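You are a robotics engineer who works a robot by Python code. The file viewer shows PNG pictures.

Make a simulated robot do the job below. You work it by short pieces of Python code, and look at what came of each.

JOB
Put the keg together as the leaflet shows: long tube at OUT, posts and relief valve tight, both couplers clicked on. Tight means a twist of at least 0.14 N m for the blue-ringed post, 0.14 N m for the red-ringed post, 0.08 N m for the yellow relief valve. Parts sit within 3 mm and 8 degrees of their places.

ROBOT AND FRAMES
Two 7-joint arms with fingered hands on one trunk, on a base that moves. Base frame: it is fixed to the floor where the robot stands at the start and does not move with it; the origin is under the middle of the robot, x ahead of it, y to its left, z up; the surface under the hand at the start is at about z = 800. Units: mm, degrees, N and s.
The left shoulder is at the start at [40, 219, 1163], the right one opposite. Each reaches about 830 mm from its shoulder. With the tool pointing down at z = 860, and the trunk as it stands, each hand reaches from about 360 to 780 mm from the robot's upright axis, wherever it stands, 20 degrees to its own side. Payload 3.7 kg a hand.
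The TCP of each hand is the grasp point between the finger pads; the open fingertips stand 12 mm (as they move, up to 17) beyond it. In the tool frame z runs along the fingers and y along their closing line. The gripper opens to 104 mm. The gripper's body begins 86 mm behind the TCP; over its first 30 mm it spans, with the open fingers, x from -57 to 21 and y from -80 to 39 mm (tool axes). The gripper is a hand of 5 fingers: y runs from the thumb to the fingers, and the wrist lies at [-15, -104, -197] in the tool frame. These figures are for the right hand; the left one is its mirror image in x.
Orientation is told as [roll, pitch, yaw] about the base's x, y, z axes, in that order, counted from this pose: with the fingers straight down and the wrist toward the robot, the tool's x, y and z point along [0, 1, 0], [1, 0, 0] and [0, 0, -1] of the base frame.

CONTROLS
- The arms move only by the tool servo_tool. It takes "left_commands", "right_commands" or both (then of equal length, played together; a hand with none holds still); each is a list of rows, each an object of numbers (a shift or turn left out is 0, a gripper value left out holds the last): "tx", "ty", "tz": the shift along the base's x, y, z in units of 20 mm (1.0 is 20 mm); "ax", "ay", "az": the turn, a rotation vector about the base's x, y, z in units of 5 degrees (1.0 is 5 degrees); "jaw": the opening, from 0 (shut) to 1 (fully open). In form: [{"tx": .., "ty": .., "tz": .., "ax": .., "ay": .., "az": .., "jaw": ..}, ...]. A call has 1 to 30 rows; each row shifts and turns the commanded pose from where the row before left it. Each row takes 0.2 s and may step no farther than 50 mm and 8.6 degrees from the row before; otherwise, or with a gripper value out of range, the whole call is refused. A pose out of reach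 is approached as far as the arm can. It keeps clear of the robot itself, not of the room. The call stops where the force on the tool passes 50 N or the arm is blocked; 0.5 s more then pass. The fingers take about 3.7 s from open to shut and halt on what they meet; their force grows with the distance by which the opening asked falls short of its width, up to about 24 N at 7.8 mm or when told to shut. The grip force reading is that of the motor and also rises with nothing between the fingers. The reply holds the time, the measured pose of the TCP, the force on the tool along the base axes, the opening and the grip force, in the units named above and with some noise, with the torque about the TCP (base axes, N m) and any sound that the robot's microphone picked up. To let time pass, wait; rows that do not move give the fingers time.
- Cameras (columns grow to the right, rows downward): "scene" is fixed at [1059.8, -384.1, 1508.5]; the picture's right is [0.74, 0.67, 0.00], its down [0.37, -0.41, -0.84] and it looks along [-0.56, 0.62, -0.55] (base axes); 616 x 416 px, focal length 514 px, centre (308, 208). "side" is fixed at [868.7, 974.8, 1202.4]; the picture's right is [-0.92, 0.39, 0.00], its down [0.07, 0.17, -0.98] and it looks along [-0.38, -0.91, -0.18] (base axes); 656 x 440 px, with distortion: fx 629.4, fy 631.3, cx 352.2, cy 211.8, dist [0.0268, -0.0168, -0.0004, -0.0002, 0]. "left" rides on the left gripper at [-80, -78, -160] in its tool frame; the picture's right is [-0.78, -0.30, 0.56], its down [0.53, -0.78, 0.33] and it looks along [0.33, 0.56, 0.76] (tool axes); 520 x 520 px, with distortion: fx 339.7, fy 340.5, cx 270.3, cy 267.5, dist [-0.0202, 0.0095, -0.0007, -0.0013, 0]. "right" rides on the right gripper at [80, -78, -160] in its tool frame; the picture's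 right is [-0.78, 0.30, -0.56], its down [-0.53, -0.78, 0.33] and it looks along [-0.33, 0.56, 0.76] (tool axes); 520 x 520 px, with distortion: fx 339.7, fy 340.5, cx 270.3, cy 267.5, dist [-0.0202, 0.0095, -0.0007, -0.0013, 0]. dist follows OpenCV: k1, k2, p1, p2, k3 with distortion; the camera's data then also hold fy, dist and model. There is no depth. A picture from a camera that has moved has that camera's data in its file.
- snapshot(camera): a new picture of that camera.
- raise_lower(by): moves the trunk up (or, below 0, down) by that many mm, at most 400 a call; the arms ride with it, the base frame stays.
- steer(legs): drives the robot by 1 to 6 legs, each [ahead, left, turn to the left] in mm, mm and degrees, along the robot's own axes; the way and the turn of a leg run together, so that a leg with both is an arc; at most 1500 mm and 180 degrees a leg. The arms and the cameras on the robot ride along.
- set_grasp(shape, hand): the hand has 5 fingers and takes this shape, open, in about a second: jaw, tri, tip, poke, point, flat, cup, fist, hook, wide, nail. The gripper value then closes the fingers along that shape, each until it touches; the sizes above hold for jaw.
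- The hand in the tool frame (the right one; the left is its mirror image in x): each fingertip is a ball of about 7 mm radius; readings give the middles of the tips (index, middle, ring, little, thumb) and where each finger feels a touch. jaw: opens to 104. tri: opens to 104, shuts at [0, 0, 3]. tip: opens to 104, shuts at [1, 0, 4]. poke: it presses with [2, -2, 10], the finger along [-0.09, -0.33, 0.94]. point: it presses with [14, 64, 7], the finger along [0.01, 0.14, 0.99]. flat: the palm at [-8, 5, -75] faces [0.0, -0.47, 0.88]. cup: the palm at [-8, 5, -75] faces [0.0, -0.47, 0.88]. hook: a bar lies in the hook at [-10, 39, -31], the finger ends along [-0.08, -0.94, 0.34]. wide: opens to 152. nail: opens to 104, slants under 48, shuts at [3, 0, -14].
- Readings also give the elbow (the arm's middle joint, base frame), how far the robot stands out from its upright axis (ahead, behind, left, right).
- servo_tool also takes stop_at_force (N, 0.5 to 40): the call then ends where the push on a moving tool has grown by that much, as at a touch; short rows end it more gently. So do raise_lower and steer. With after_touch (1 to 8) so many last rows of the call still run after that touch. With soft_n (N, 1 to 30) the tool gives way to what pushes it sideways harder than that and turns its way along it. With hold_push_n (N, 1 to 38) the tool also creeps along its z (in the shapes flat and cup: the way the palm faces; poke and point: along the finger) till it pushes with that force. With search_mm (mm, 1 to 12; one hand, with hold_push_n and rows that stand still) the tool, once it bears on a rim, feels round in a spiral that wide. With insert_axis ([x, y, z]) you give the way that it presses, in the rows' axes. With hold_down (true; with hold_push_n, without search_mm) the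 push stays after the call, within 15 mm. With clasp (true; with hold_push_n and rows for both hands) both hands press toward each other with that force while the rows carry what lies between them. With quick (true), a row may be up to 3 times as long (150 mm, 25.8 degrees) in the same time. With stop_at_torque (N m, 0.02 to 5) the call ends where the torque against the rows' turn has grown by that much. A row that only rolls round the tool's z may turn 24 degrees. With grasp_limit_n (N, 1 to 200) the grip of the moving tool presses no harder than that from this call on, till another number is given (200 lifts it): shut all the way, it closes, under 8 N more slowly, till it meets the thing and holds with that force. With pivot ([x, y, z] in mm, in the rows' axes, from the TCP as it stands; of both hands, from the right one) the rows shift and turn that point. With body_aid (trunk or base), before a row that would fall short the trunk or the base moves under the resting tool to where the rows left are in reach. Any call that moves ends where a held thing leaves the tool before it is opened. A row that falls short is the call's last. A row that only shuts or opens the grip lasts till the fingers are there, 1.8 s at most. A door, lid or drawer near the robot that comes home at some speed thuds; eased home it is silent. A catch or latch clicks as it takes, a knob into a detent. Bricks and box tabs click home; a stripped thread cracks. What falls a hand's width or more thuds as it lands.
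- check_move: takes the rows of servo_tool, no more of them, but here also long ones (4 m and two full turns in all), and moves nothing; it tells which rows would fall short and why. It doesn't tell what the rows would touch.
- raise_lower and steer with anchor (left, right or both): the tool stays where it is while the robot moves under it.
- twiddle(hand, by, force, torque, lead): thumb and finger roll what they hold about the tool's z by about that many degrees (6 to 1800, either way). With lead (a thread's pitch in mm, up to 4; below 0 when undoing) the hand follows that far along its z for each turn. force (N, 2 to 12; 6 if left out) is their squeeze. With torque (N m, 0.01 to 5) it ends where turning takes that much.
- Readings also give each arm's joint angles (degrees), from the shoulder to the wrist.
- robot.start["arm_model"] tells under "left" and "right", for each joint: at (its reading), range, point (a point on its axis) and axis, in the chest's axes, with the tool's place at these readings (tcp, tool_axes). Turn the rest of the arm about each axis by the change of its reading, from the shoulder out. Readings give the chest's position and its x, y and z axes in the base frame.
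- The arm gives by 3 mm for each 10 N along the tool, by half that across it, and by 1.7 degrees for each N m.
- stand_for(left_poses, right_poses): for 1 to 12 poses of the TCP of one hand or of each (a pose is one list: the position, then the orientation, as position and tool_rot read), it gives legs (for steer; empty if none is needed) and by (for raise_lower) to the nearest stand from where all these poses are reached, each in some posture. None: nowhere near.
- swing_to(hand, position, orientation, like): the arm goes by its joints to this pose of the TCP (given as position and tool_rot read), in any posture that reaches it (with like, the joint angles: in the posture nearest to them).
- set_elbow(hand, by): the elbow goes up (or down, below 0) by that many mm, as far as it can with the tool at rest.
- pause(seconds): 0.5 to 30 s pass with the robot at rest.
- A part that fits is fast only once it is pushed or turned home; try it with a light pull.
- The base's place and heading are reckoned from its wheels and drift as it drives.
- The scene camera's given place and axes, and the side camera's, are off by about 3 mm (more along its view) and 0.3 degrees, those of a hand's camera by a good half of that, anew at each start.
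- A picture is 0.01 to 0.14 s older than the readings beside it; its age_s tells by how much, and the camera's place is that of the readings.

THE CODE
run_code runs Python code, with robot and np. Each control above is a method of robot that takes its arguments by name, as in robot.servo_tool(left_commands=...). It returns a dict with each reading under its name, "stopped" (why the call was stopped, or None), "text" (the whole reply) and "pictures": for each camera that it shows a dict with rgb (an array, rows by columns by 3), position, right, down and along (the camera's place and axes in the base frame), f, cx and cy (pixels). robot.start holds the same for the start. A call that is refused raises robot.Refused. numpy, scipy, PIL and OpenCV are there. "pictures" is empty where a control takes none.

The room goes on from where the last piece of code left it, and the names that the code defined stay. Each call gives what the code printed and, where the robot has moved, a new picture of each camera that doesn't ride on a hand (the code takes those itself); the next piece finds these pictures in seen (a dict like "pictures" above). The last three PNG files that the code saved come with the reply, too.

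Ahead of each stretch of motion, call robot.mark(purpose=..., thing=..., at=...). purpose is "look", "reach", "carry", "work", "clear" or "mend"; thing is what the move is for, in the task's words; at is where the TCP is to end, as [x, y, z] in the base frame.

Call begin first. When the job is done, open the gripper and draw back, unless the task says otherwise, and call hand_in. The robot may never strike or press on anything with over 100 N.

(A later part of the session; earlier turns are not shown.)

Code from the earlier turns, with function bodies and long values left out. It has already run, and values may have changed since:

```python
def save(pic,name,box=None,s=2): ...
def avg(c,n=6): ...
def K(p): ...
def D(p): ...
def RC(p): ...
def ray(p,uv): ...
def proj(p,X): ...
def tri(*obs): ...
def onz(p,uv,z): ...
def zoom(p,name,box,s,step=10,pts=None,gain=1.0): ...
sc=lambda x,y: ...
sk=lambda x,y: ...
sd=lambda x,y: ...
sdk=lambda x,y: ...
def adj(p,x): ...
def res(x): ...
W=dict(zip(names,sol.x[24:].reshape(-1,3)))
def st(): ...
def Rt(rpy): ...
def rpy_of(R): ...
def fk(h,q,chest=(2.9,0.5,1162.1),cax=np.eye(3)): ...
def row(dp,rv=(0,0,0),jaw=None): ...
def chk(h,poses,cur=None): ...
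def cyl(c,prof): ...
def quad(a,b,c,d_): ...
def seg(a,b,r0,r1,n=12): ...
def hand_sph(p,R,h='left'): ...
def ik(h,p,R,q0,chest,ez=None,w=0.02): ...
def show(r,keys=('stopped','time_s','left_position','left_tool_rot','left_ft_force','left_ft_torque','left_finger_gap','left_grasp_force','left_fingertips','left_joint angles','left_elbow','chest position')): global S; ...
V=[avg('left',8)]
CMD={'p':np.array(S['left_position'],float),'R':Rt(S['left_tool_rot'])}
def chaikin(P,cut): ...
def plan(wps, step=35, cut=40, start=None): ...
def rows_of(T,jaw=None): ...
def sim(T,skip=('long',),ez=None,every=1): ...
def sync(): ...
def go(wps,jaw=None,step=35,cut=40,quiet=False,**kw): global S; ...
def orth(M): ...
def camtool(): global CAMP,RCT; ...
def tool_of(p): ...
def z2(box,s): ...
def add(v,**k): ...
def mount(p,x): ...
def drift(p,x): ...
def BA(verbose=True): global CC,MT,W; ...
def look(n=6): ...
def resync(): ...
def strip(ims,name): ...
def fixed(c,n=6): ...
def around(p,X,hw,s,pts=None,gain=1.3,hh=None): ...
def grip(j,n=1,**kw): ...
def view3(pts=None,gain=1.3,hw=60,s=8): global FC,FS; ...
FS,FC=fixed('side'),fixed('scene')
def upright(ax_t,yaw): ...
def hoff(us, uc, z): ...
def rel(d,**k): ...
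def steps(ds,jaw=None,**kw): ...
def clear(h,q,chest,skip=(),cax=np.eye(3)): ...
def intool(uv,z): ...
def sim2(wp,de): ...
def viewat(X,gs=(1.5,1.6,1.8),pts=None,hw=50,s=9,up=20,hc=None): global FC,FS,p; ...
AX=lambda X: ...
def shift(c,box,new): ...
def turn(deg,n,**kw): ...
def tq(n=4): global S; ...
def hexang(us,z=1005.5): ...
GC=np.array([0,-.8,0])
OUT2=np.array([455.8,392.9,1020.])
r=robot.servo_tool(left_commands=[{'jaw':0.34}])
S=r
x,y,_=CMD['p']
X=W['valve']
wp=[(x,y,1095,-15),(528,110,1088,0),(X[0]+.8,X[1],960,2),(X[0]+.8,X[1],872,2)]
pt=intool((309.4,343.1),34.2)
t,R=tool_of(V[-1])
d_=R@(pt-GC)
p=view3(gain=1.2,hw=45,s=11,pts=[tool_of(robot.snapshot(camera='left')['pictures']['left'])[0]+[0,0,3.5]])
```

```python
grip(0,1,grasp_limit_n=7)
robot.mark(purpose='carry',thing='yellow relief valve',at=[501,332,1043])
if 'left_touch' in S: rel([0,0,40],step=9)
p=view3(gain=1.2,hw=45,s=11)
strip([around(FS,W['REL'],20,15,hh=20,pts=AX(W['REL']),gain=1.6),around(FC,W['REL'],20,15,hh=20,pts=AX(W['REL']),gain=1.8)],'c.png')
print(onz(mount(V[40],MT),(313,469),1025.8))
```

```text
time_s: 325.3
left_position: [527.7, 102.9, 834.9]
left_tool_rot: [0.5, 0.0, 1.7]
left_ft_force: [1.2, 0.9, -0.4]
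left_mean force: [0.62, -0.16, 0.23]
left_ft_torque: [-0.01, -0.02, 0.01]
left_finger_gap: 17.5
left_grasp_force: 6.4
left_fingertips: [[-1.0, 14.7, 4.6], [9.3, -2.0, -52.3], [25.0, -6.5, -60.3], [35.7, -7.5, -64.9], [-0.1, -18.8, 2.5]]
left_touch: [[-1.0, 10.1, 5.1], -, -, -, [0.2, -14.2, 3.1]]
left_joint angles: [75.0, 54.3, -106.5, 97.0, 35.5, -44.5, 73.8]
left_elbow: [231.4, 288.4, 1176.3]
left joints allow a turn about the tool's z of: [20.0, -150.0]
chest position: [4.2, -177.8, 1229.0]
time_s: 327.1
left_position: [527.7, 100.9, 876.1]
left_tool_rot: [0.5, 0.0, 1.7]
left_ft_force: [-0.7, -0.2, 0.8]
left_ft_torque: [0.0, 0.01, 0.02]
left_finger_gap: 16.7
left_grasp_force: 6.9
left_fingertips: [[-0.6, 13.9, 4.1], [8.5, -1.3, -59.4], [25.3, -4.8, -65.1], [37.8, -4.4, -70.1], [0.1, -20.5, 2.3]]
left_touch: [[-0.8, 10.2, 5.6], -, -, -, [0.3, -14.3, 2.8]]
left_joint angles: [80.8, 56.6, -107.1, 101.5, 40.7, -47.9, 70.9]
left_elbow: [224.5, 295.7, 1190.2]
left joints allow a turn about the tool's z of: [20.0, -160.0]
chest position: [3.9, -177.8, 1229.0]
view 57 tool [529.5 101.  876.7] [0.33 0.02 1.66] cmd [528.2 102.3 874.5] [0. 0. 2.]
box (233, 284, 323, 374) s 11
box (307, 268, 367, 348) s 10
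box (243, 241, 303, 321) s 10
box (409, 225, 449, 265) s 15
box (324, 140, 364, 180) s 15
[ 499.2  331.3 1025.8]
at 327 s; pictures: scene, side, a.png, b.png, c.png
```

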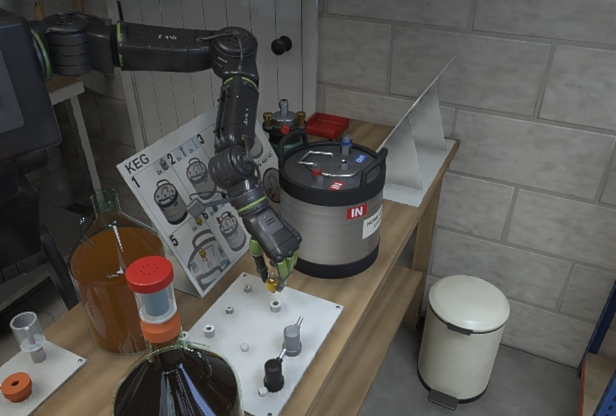

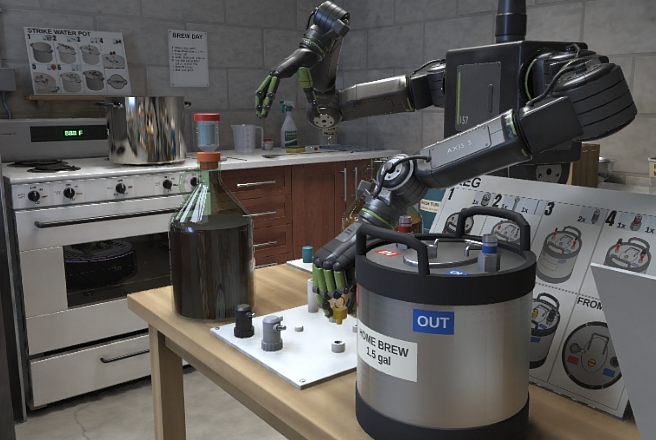

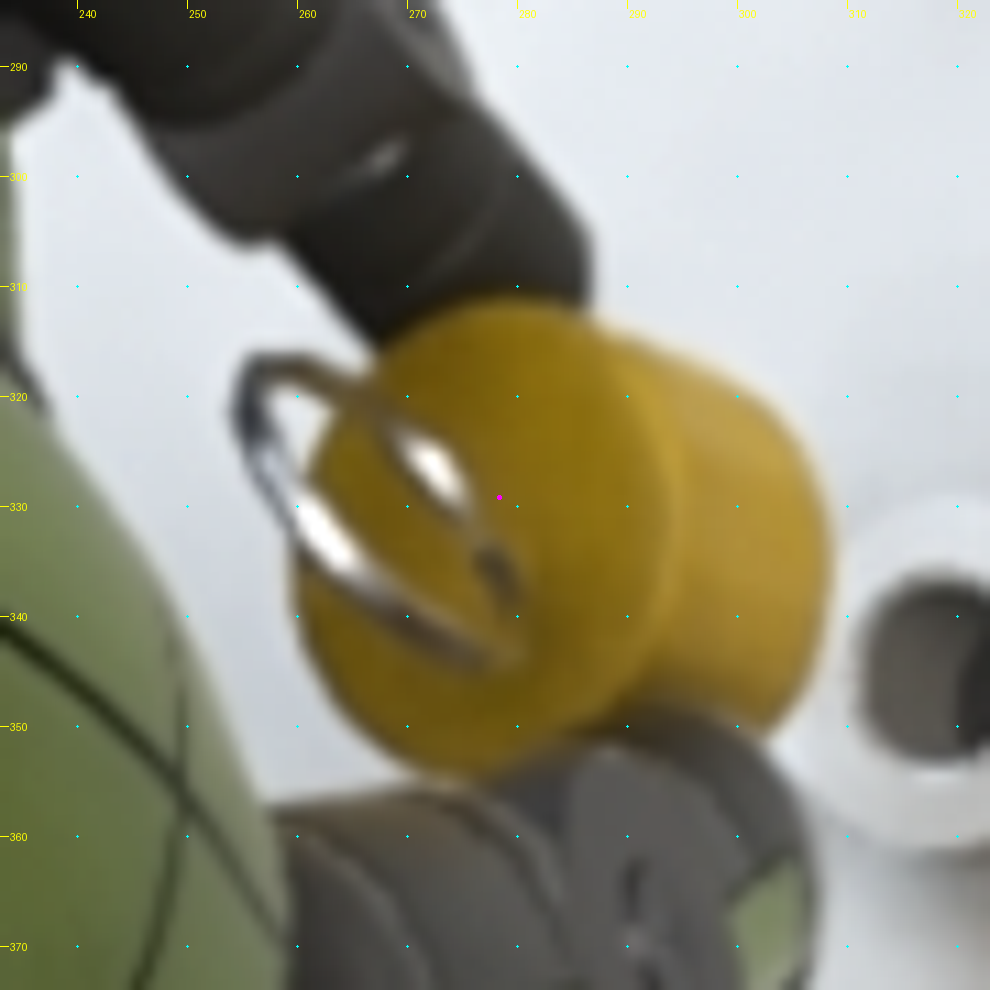

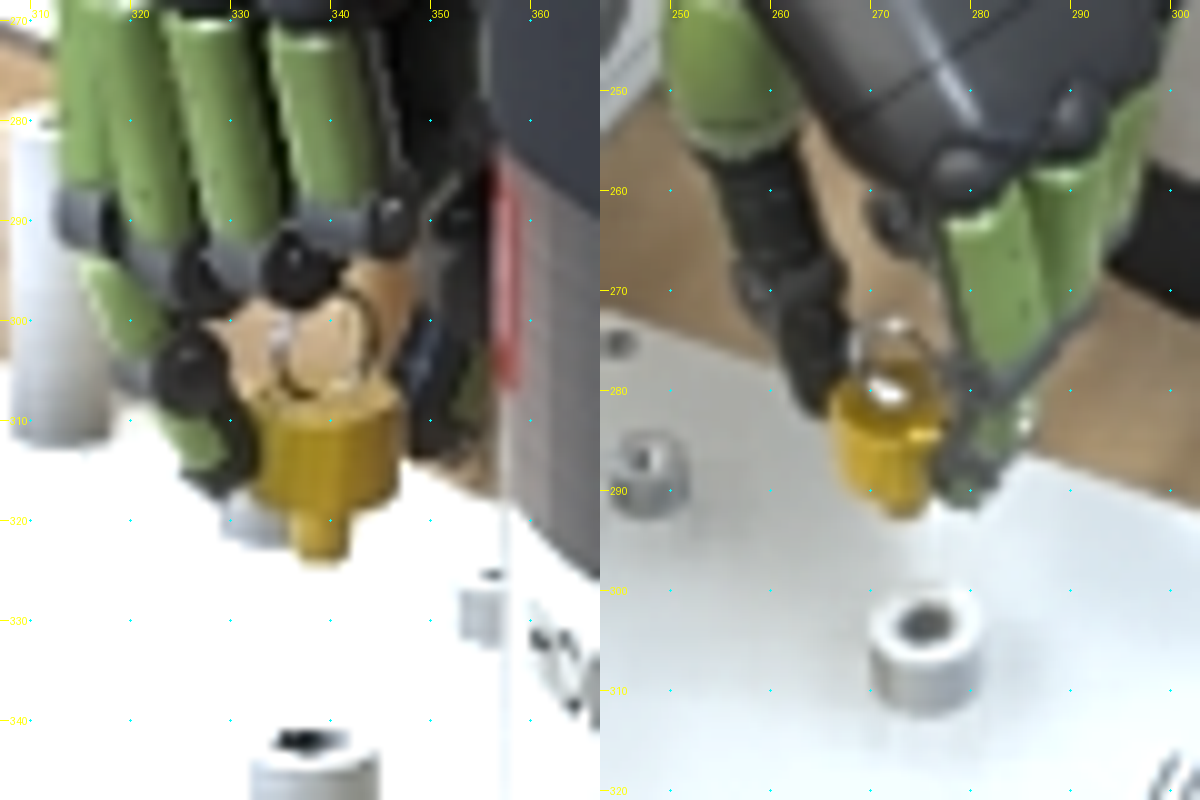

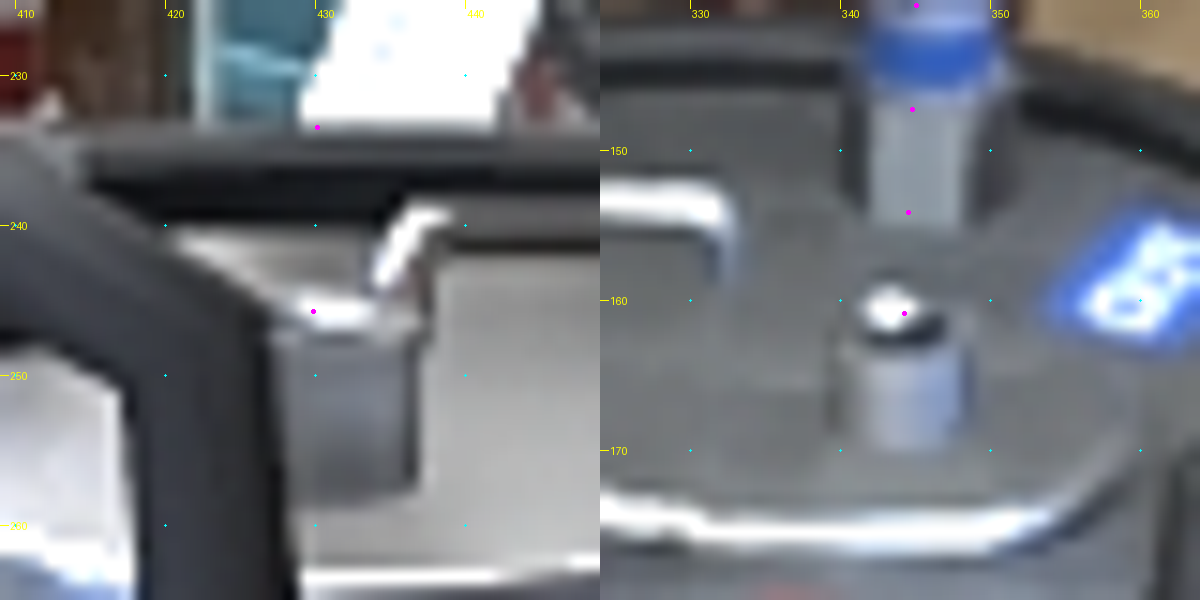

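```python
REL2=np.array([499.8,332,1025.8]);pt=intool((277.3,333),-3);print(pt)
tg=REL2-Rt((0,0,-12))@pt;x,y,_=CMD['p']
wp=[(x,y+5,1020,0),(520,170,1108,-6),(tg[0],tg[1],1100,-12),(tg[0],tg[1],1060,-12)]
sim(plan(wp));go(wp,step=30,cut=45)
viewat(REL2,gs=(1.3,1.7,1.8),pts=AX(REL2),up=20,hc=REL2+[0,0,15])
```

```text
[-0.1 -3.1 -3. ]
worst ((49, 'fing', 'handles'), [503.0, 331.0, 1060.0, 0.0, 0.0, -12.0], np.float64(0.0)) end [(49, 'fing', 'handles'), (78, 'palm', 'handles'), (90, 'fing', 'keg')] elbow [ 111.  350. 1239.]
time_s: 331.5
left_position: [501.8, 330.8, 1057.9]
left_tool_rot: [0.5, 0.3, -11.7]
left_ft_force: [-1.0, 0.4, 0.1]
left_ft_torque: [0.01, 0.0, -0.01]
left_finger_gap: 17.3
left_grasp_force: 6.7
left_fingertips: [[0.6, 14.6, 4.0], [8.5, -1.3, -59.4], [25.3, -4.8, -65.1], [37.8, -4.4, -70.1], [-0.7, -20.2, 3.0]]
left_touch: [[-0.6, 10.1, 3.6], -, -, -, [-0.4, -14.0, 3.2]]
left_joint angles: [99.8, 80.8, -96.1, 82.5, 97.9, -57.5, -12.2]
left_elbow: [108.8, 351.4, 1239.0]
left joints allow a turn about the tool's z of: [70.0, -170.0]
chest position: [2.0, -175.2, 1229.1]
view 58 tool [ 503.6  331.3 1059.1] [  0.34   0.24 -11.72] cmd [ 502.9  331.5 1060. ] [  0.   0. -12.]
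box (247, 290, 347, 390) s 9
box (404, 189, 454, 269) s 12
box (319, 112, 369, 192) s 12
at 332 s; pictures: scene, side, a.png, b.png
```

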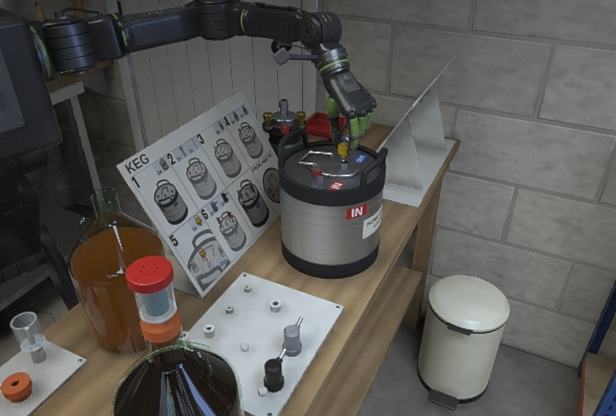

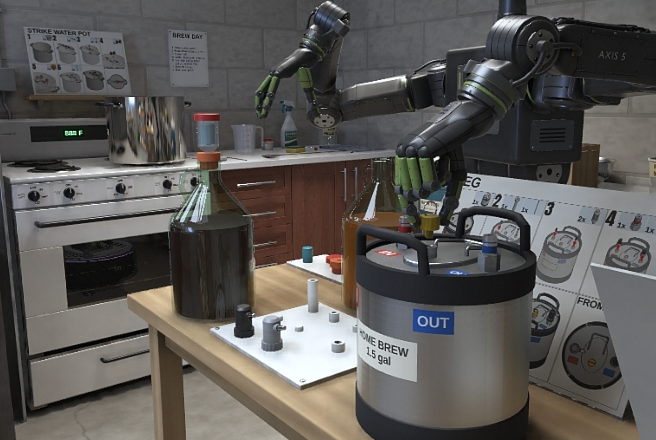

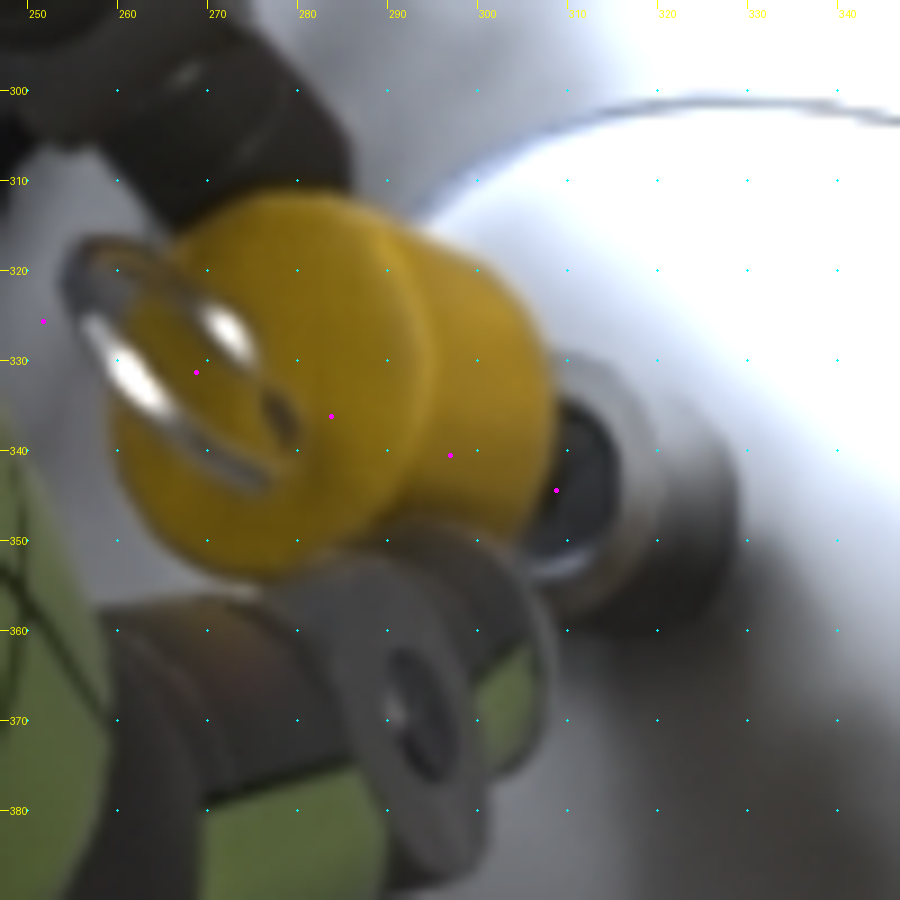

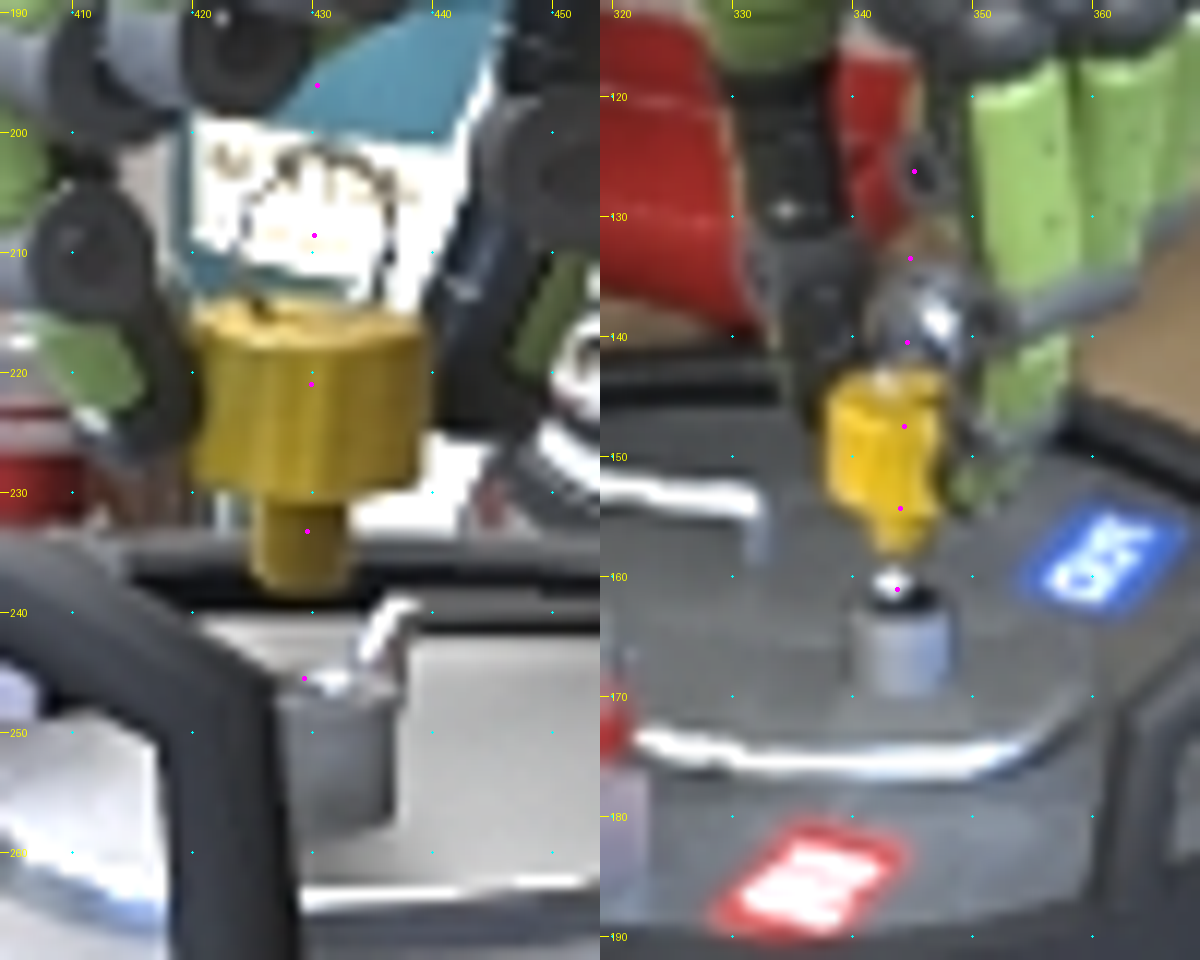

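```python
print(intool((308,343.7),33))
steps([(0,.3,-2),(0,0,-2.5),(0,0,-2)]+[(0,0,-1.5)]*11,stop_at_force=2.5)
viewat(REL2,gs=(1.3,1.7,1.8),pts=AX(REL2),up=15,hc=REL2+[0,0,10])
```

```text
[-0.1 -3.1 33. ]
time_s: 335.0
left_position: [502.4, 330.9, 1040.7]
left_tool_rot: [0.5, 0.3, -11.7]
left_ft_force: [0.1, 1.2, -0.1]
left_ft_torque: [0.0, -0.01, -0.01]
left_finger_gap: 17.2
left_grasp_force: 7.2
left_fingertips: [[0.6, 14.6, 4.0], [8.5, -1.3, -59.4], [25.3, -4.8, -65.1], [37.8, -4.4, -70.1], [0.2, -20.0, 2.7]]
left_touch: [[0.4, 10.6, 4.3], -, -, -, [0.6, -13.8, 3.1]]
left_joint angles: [97.5, 81.0, -96.6, 82.8, 98.0, -54.6, -12.5]
left_elbow: [109.3, 353.1, 1235.5]
left joints allow a turn about the tool's z of: [70.0, -170.0]
chest position: [2.0, -175.0, 1229.0]
stopped in row 14 (left hand): the force on the tool changed by as much as was asked; the commanded pose now lies on the row's line, as far along as the tool got
view 59 tool [ 503.4  331.  1040.8] [  0.33   0.32 -11.75] cmd [ 503.4  331.  1040.8] [  0.33   0.32 -11.75]
box (234, 286, 334, 386) s 9
box (404, 193, 454, 273) s 12
box (319, 114, 369, 194) s 12
at 335 s; pictures: scene, side, a.png, b.png
```

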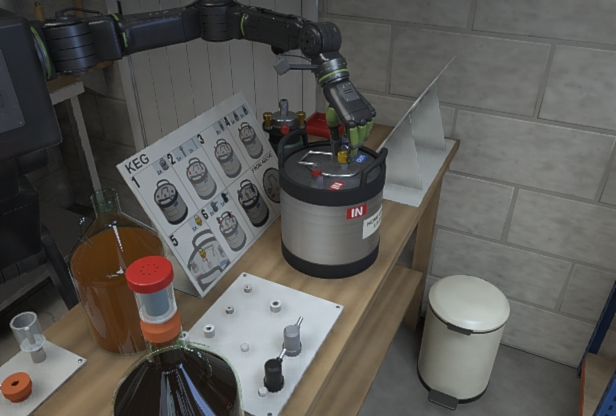

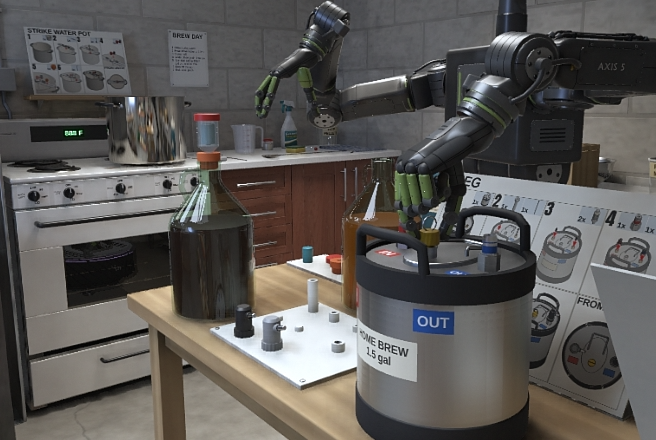

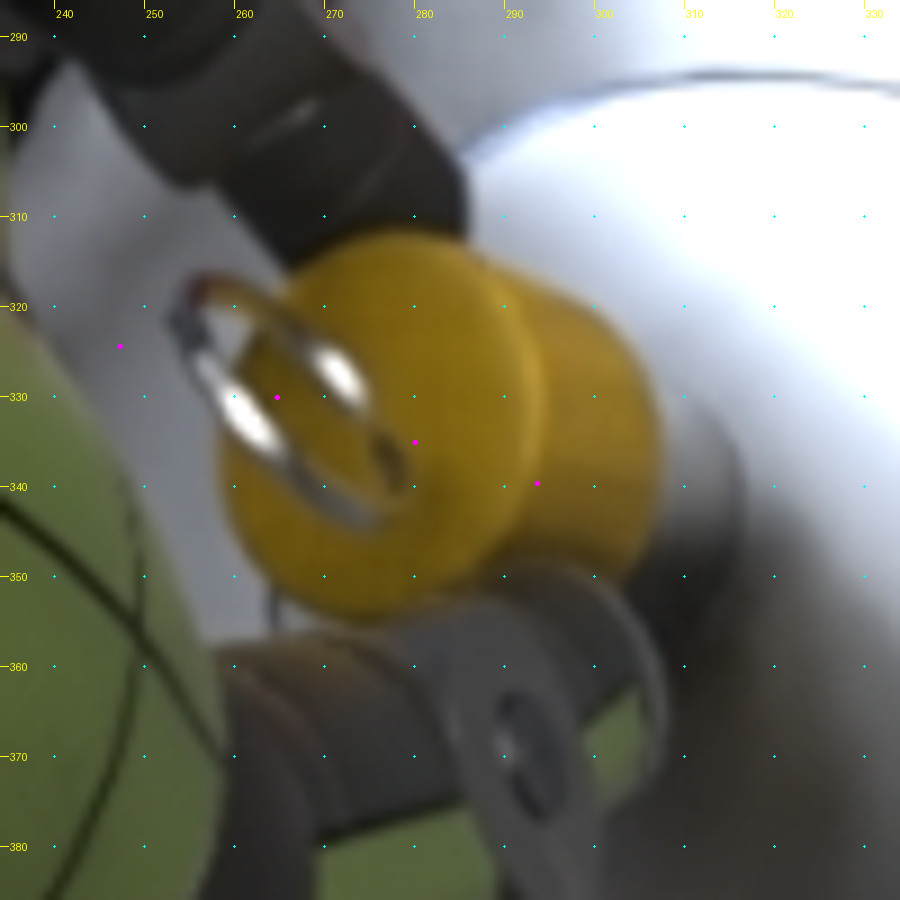

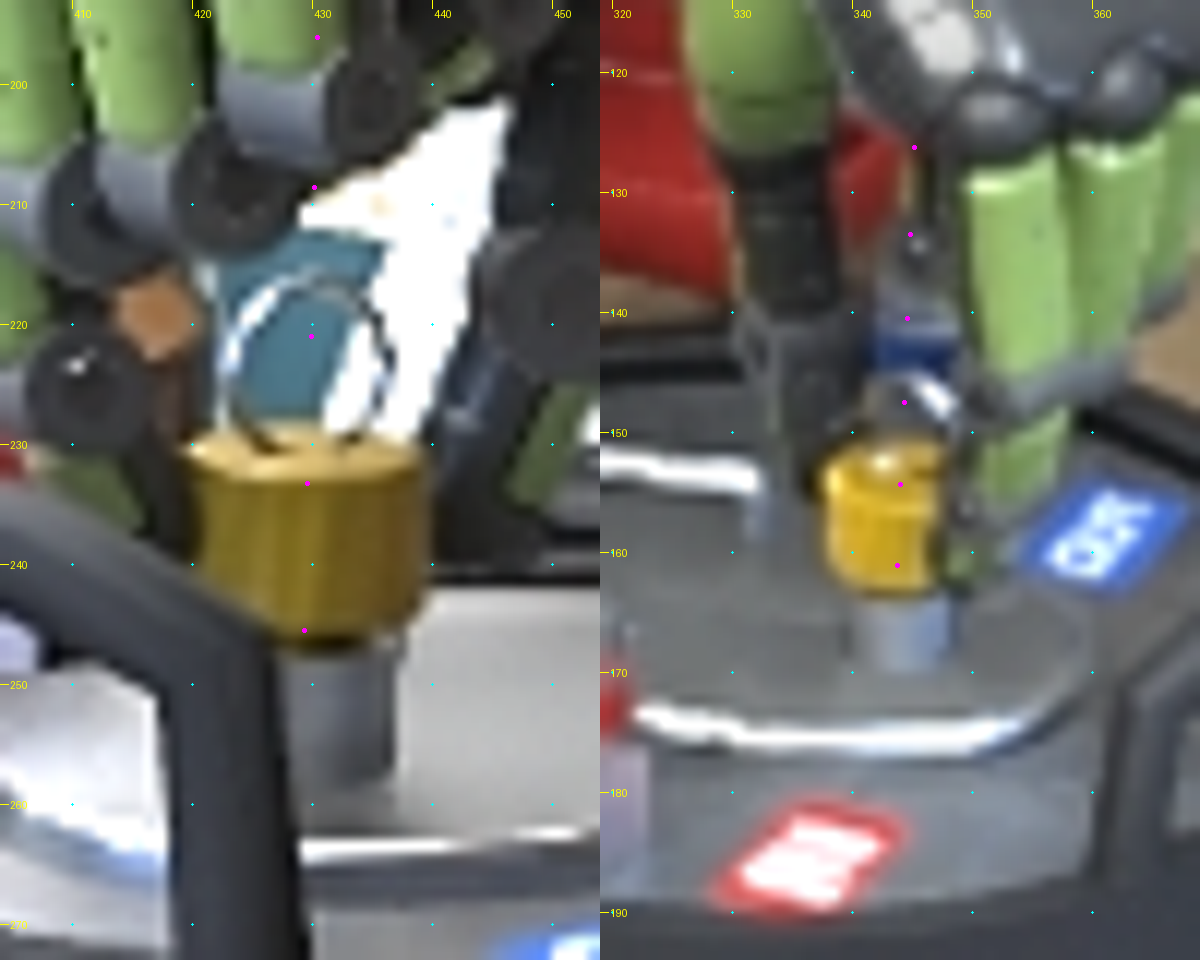

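```python
robot.mark(purpose='work',thing='yellow relief valve',at=[501,332,1037])
pt=intool((276.4,333.7),-3);t,R=tool_of(V[-1]);d_=R@np.array([pt[0],pt[1]+1.2,0]);d_[2]=-1;print(pt,d_)
r=robot.servo_tool(left_commands=[{'jaw':0.27},row(d_/2),row(d_/2)],grasp_limit_n=200);S=r;CMD['p']=CMD['p']+d_
p=look();around(p,REL2+[0,0,10],50,9).save('c.png')
r=robot.twiddle(hand='left',by=900,force=8,lead=1.5);show(r);resync()
viewat(REL2,gs=(1.3,1.7,1.8),pts=AX(REL2),up=15,hc=REL2+[0,0,10])
```

```text
[ 0.6 -3.2 -3. ] [-1.83593195  0.99455536 -1.        ]
view 60 tool [ 499.6  330.3 1039.6] [  0.24   0.22 -12.22] cmd [ 501.5  332.  1039.8] [  0.33   0.32 -11.75]
box (229, 282, 329, 382) s 9
time_s: 390.3
left_position: [499.8, 331.3, 1038.4]
left_tool_rot: [0.3, 0.2, -12.2]
left_ft_force: [0.3, 0.6, 1.1]
left_mean force: [-0.18, 0.0, 0.01]
left_ft_torque: [-0.02, -0.03, 0.01]
left_finger_gap: 28.9
left_grasp_force: 0.0
left_fingertips: [[-2.1, 20.4, 4.1], [8.3, -4.1, -50.3], [24.3, -7.9, -56.6], [35.8, -6.3, -63.1], [0.4, -23.4, 3.4]]
left_joint angles: [96.9, 81.1, -96.4, 82.6, 98.6, -54.4, -13.5]
left_elbow: [107.9, 349.3, 1236.5]
chest position: [1.8, -175.3, 1229.1]
fingers rolled: 887.0
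strokes: 26
stopped: it turns too hard, or the strokes slip, at about 0.12 N m
view 61 tool [ 502.3  329.9 1039.7] [  0.15   0.29 -12.28] cmd [ 502.3  329.9 1039.7] [  0.15   0.29 -12.28]
box (231, 286, 331, 386) s 9
box (404, 193, 454, 273) s 12
box (319, 114, 369, 194) s 12
at 390 s; pictures: scene, side, c.png, a.png, b.png
```

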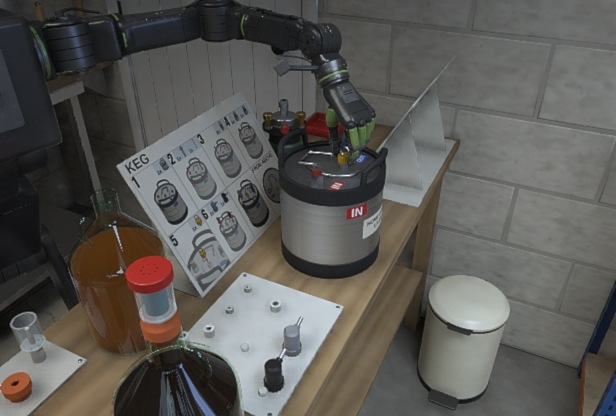

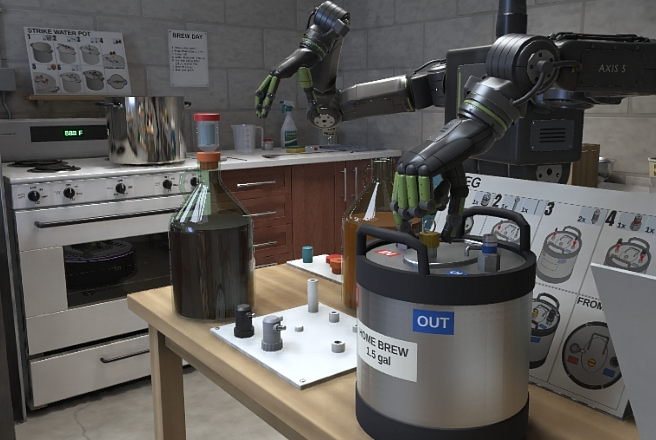

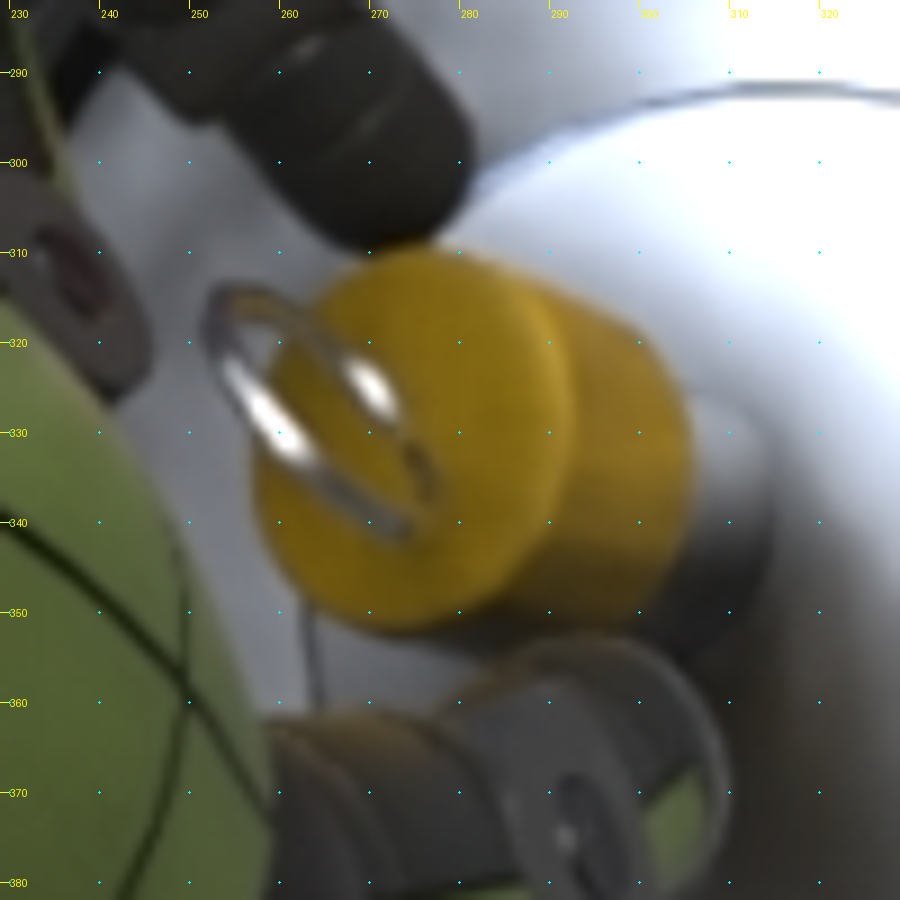

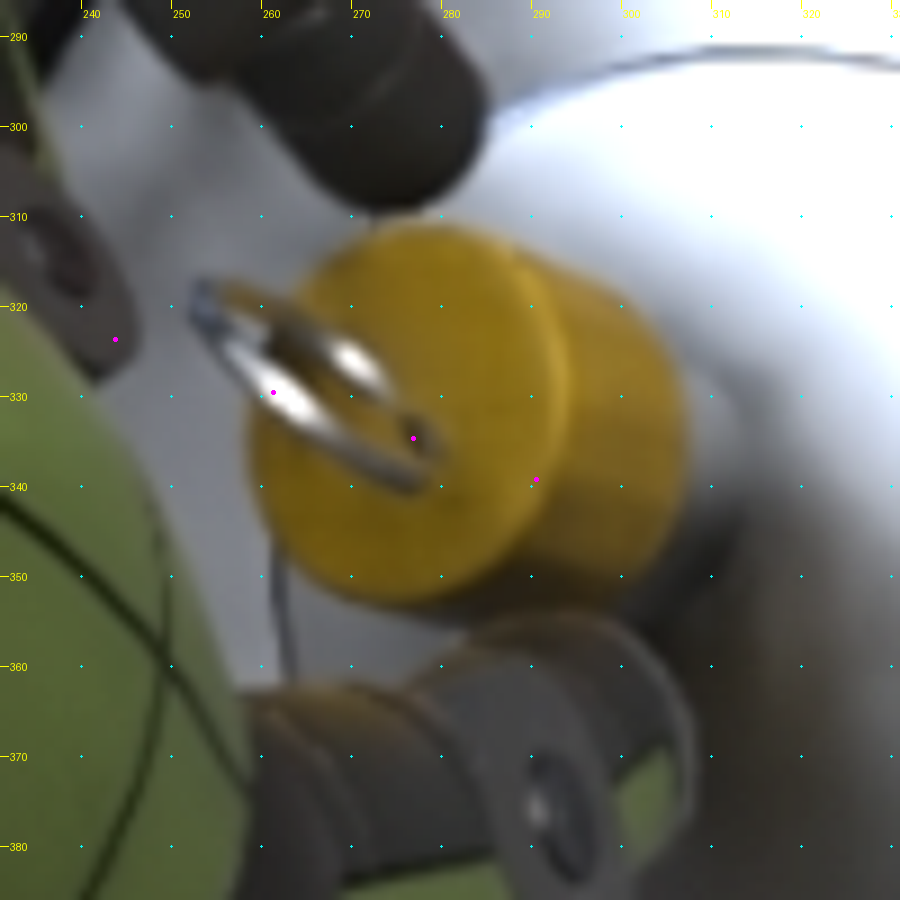

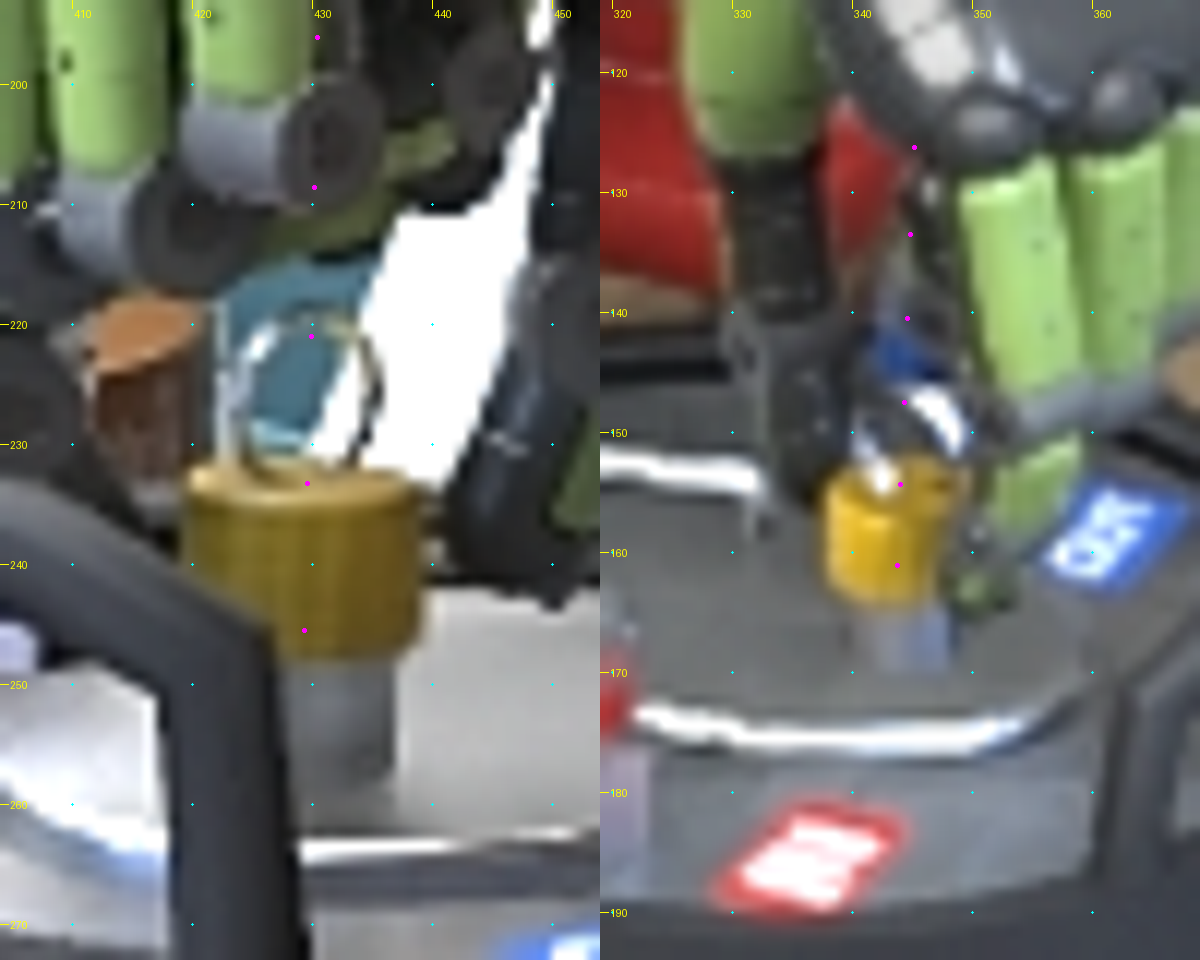

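```python
t,R=tool_of(V[-1]);d_=R@np.array([.5,-.8,0]);d_[2]=-1
r=robot.servo_tool(left_commands=[row(d_),{'jaw':0.},{'jaw':0.}],grasp_limit_n=14);show(r)
turn(1.5,14,stop_at_torque=0.11)
tq(4)
viewat(REL2,gs=(1.3,1.7,1.8),pts=AX(REL2),up=15,hc=REL2+[0,0,10])
```

```text
time_s: 391.8
left_position: [499.9, 333.6, 1037.1]
left_tool_rot: [0.3, 0.2, -12.2]
left_ft_force: [-0.2, 1.7, 0.0]
left_mean force: [0.15, 0.59, 0.3]
left_ft_torque: [0.01, 0.0, 0.04]
left_finger_gap: 20.7
left_grasp_force: 14.1
left_fingertips: [[-0.5, 16.1, 4.1], [9.2, -3.0, -52.6], [24.7, -7.6, -60.9], [35.7, -8.1, -66.2], [-0.1, -17.3, 2.7]]
left_touch: [[-0.6, 11.7, 4.5], -, -, -, [-0.4, -11.9, 3.3]]
left_joint angles: [96.8, 81.3, -96.4, 82.7, 98.7, -54.3, -13.6]
left_elbow: [107.3, 352.8, 1230.7]
left joints allow a turn about the tool's z of: [70.0, -170.0]
chest position: [2.1, -174.9, 1229.0]
time_s: 395.5
left_position: [499.5, 333.8, 1035.6]
left_tool_rot: [0.6, 0.3, -24.1]
left_ft_force: [0.2, 0.9, -0.9]
left_ft_torque: [0.02, 0.03, 0.14]
left_finger_gap: 20.7
left_grasp_force: 14.6
left_fingertips: [[-0.5, 16.1, 4.1], [8.8, -2.1, -59.5], [26.0, -4.2, -65.7], [37.0, -5.2, -69.6], [-1.8, -17.0, 2.5]]
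left_touch: [[-0.5, 11.8, 4.2], -, -, -, [-2.6, -12.1, 1.5]]
left_joint angles: [94.7, 79.3, -94.2, 76.4, 109.0, -57.9, -32.6]
left_elbow: [115.6, 350.7, 1230.6]
left joints allow a turn about the tool's z of: [60.0, -190.0]
chest position: [2.3, -174.8, 1229.0]
stopped in row 9 (left hand): the torque grew by the amount asked; the commanded pose is now the measured one
Tz [0.15 0.14 0.15 0.14] mean [ 0.012 -0.025  0.145  0.223  0.1   -0.112]
view 62 tool [ 500.5  332.7 1037.8] [  0.58   0.19 -24.07] cmd [ 500.5  332.9 1037.8] [  0.58   0.24 -24.11]
box (231, 279, 331, 379) s 9
box (404, 193, 454, 273) s 12
box (319, 114, 369, 194) s 12
at 398 s; pictures: scene, side, a.png, b.png
```

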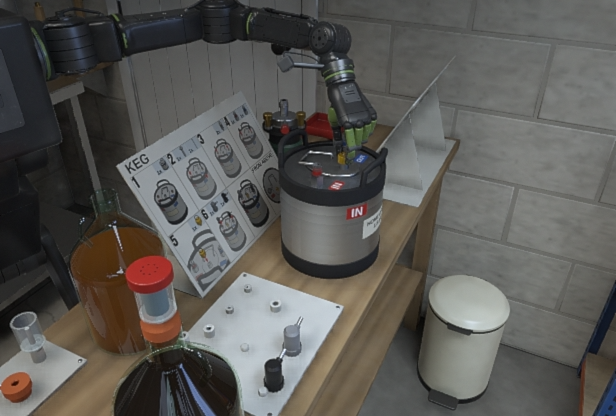

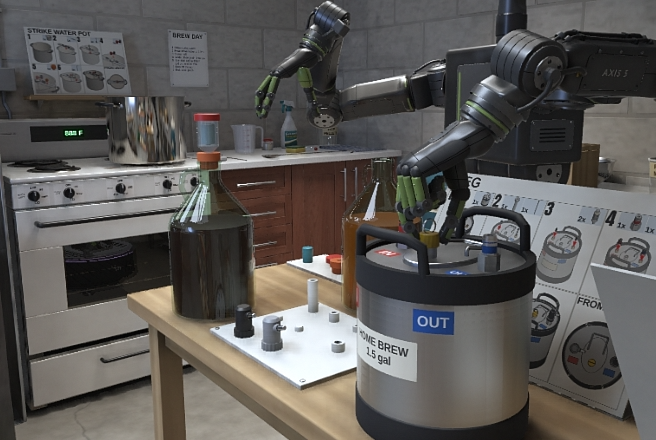

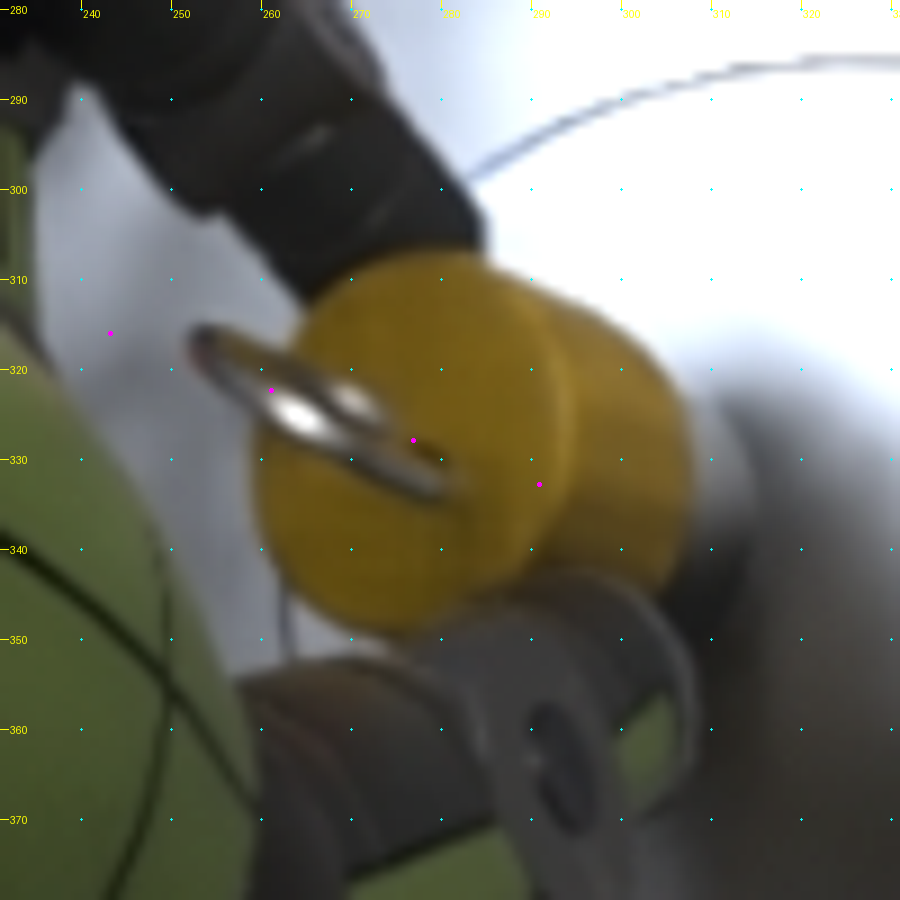

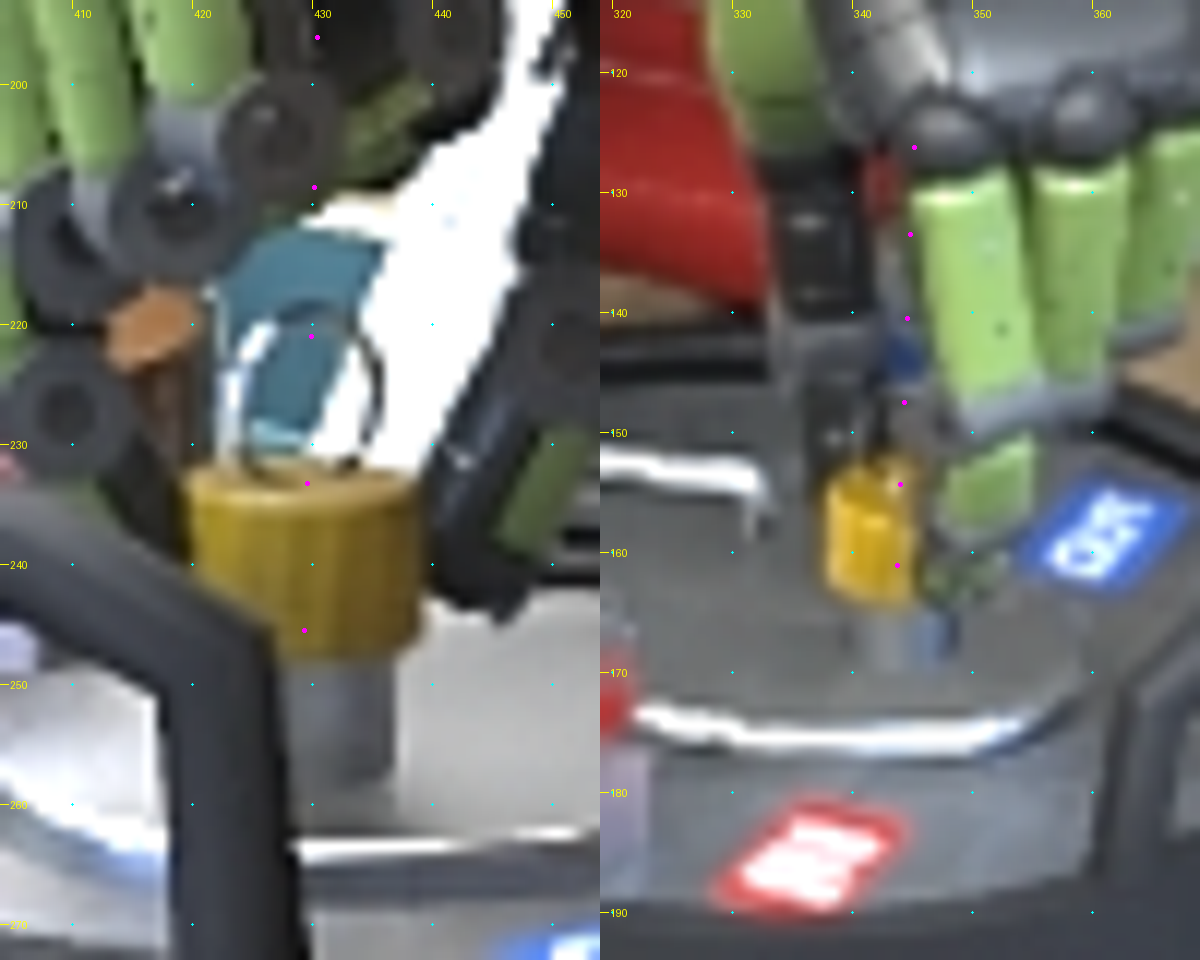

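```python
robot.mark(purpose='clear',thing='yellow relief valve',at=[500,333,1100])
r=robot.servo_tool(left_commands=[{'jaw':0.34}]);S=r;print(r['left_ft_torque'],r['left_finger_gap']);resync()
robot.mark(purpose='reach',thing='grey coupler',at=[623,52,848])
x,y,_=CMD['p'];X=W['gray']
go([(x,y,1105,-22),(575,150,1100,0)],step=32,cut=35,quiet=True,jaw=0.6)
r=robot.set_grasp(shape='tri',hand='left');S=r
p=look();zoom(p,'c.png',(260,180,520,520),3,step=20)
wp=[(X[0],X[1],1020,12),(X[0],X[1],882,12)]
sim(plan(wp+[(X[0],X[1],846,12)],cut=60));go(wp,step=25,cut=60,jaw=0.42)
p=look();print(clear('left',S['left_joint angles'],np.array(S['chest position']),('long',))[:5])
around(p,X,60,8,pts=[X-[0,0,z] for z in (0,25,51)],gain=1.1).save('a.png')
for n,o in [('gray',[(CC['right'],(10,148.6)),(CC[0],(402.2,270.6)),(CC[11],(320.7,316.7))]),('black',[(CC['right'],(87,173.2)),(CC[0],(435.4,230)),(CC[11],(319.5,264.3))])]:
    b_,e_=tri(*o);print(n,b_,e_,np.degrees(np.arctan2(*(b_-W[n])[1::-1])))
```

```text
[0.0, 0.0, -0.01] 37.2
view 63 tool [ 574.4  148.1 1098.9] [ 0.05  0.33 -0.01] cmd [ 575.  150. 1100.] [0. 0. 0.]
worst ((74, 'upper', 'leaf'), [623.0, 52.0, 846.0, 0.0, 0.0, 12.0], np.float64(0.0)) end [(74, 'upper', 'leaf'), (76, 'fore', 'handles'), (83, 'cam', 'dark')] elbow [ 305.  206. 1165.]
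time_s: 408.3
left_position: [622.5, 51.7, 880.4]
left_tool_rot: [0.1, 0.1, 11.8]
left_ft_force: [0.4, -0.2, -0.7]
left_ft_torque: [0.01, -0.04, 0.01]
left_finger_gap: 44.1
left_grasp_force: 0.0
left_fingertips: [[-9.0, 30.1, 3.6], [9.1, 28.7, 4.4], [25.0, -7.2, -54.8], [36.4, -8.4, -63.4], [0.3, -30.5, 3.5]]
left_joint angles: [81.1, 36.9, -103.8, 78.8, 48.3, -53.2, 73.8]
left_elbow: [300.5, 215.9, 1180.7]
left joints allow a turn about the tool's z of: [30.0, -80.0]
chest position: [3.7, -177.2, 1228.0]
view 64 tool [622.8  50.3 881.3] [ 0.06  0.11 11.69] cmd [622.8  51.7 882. ] [ 0.  0. 12.]
[(88, 'upper', 'leaf'), (89, 'fore', 'handles'), (95, 'cam', 'dark'), (97, 'upper', 'handles'), (113, 'fore', 'keg')]
box (236, 277, 356, 397) s 8
gray [612.1  87.8 852.7] [0.3, 0.3, 0.5] 106.57557716512555
black [642.4  16.1 850.5] [0.2, 0.3, 0.4] 102.64559343487188
at 408 s; pictures: scene, side, c.png, a.png
```

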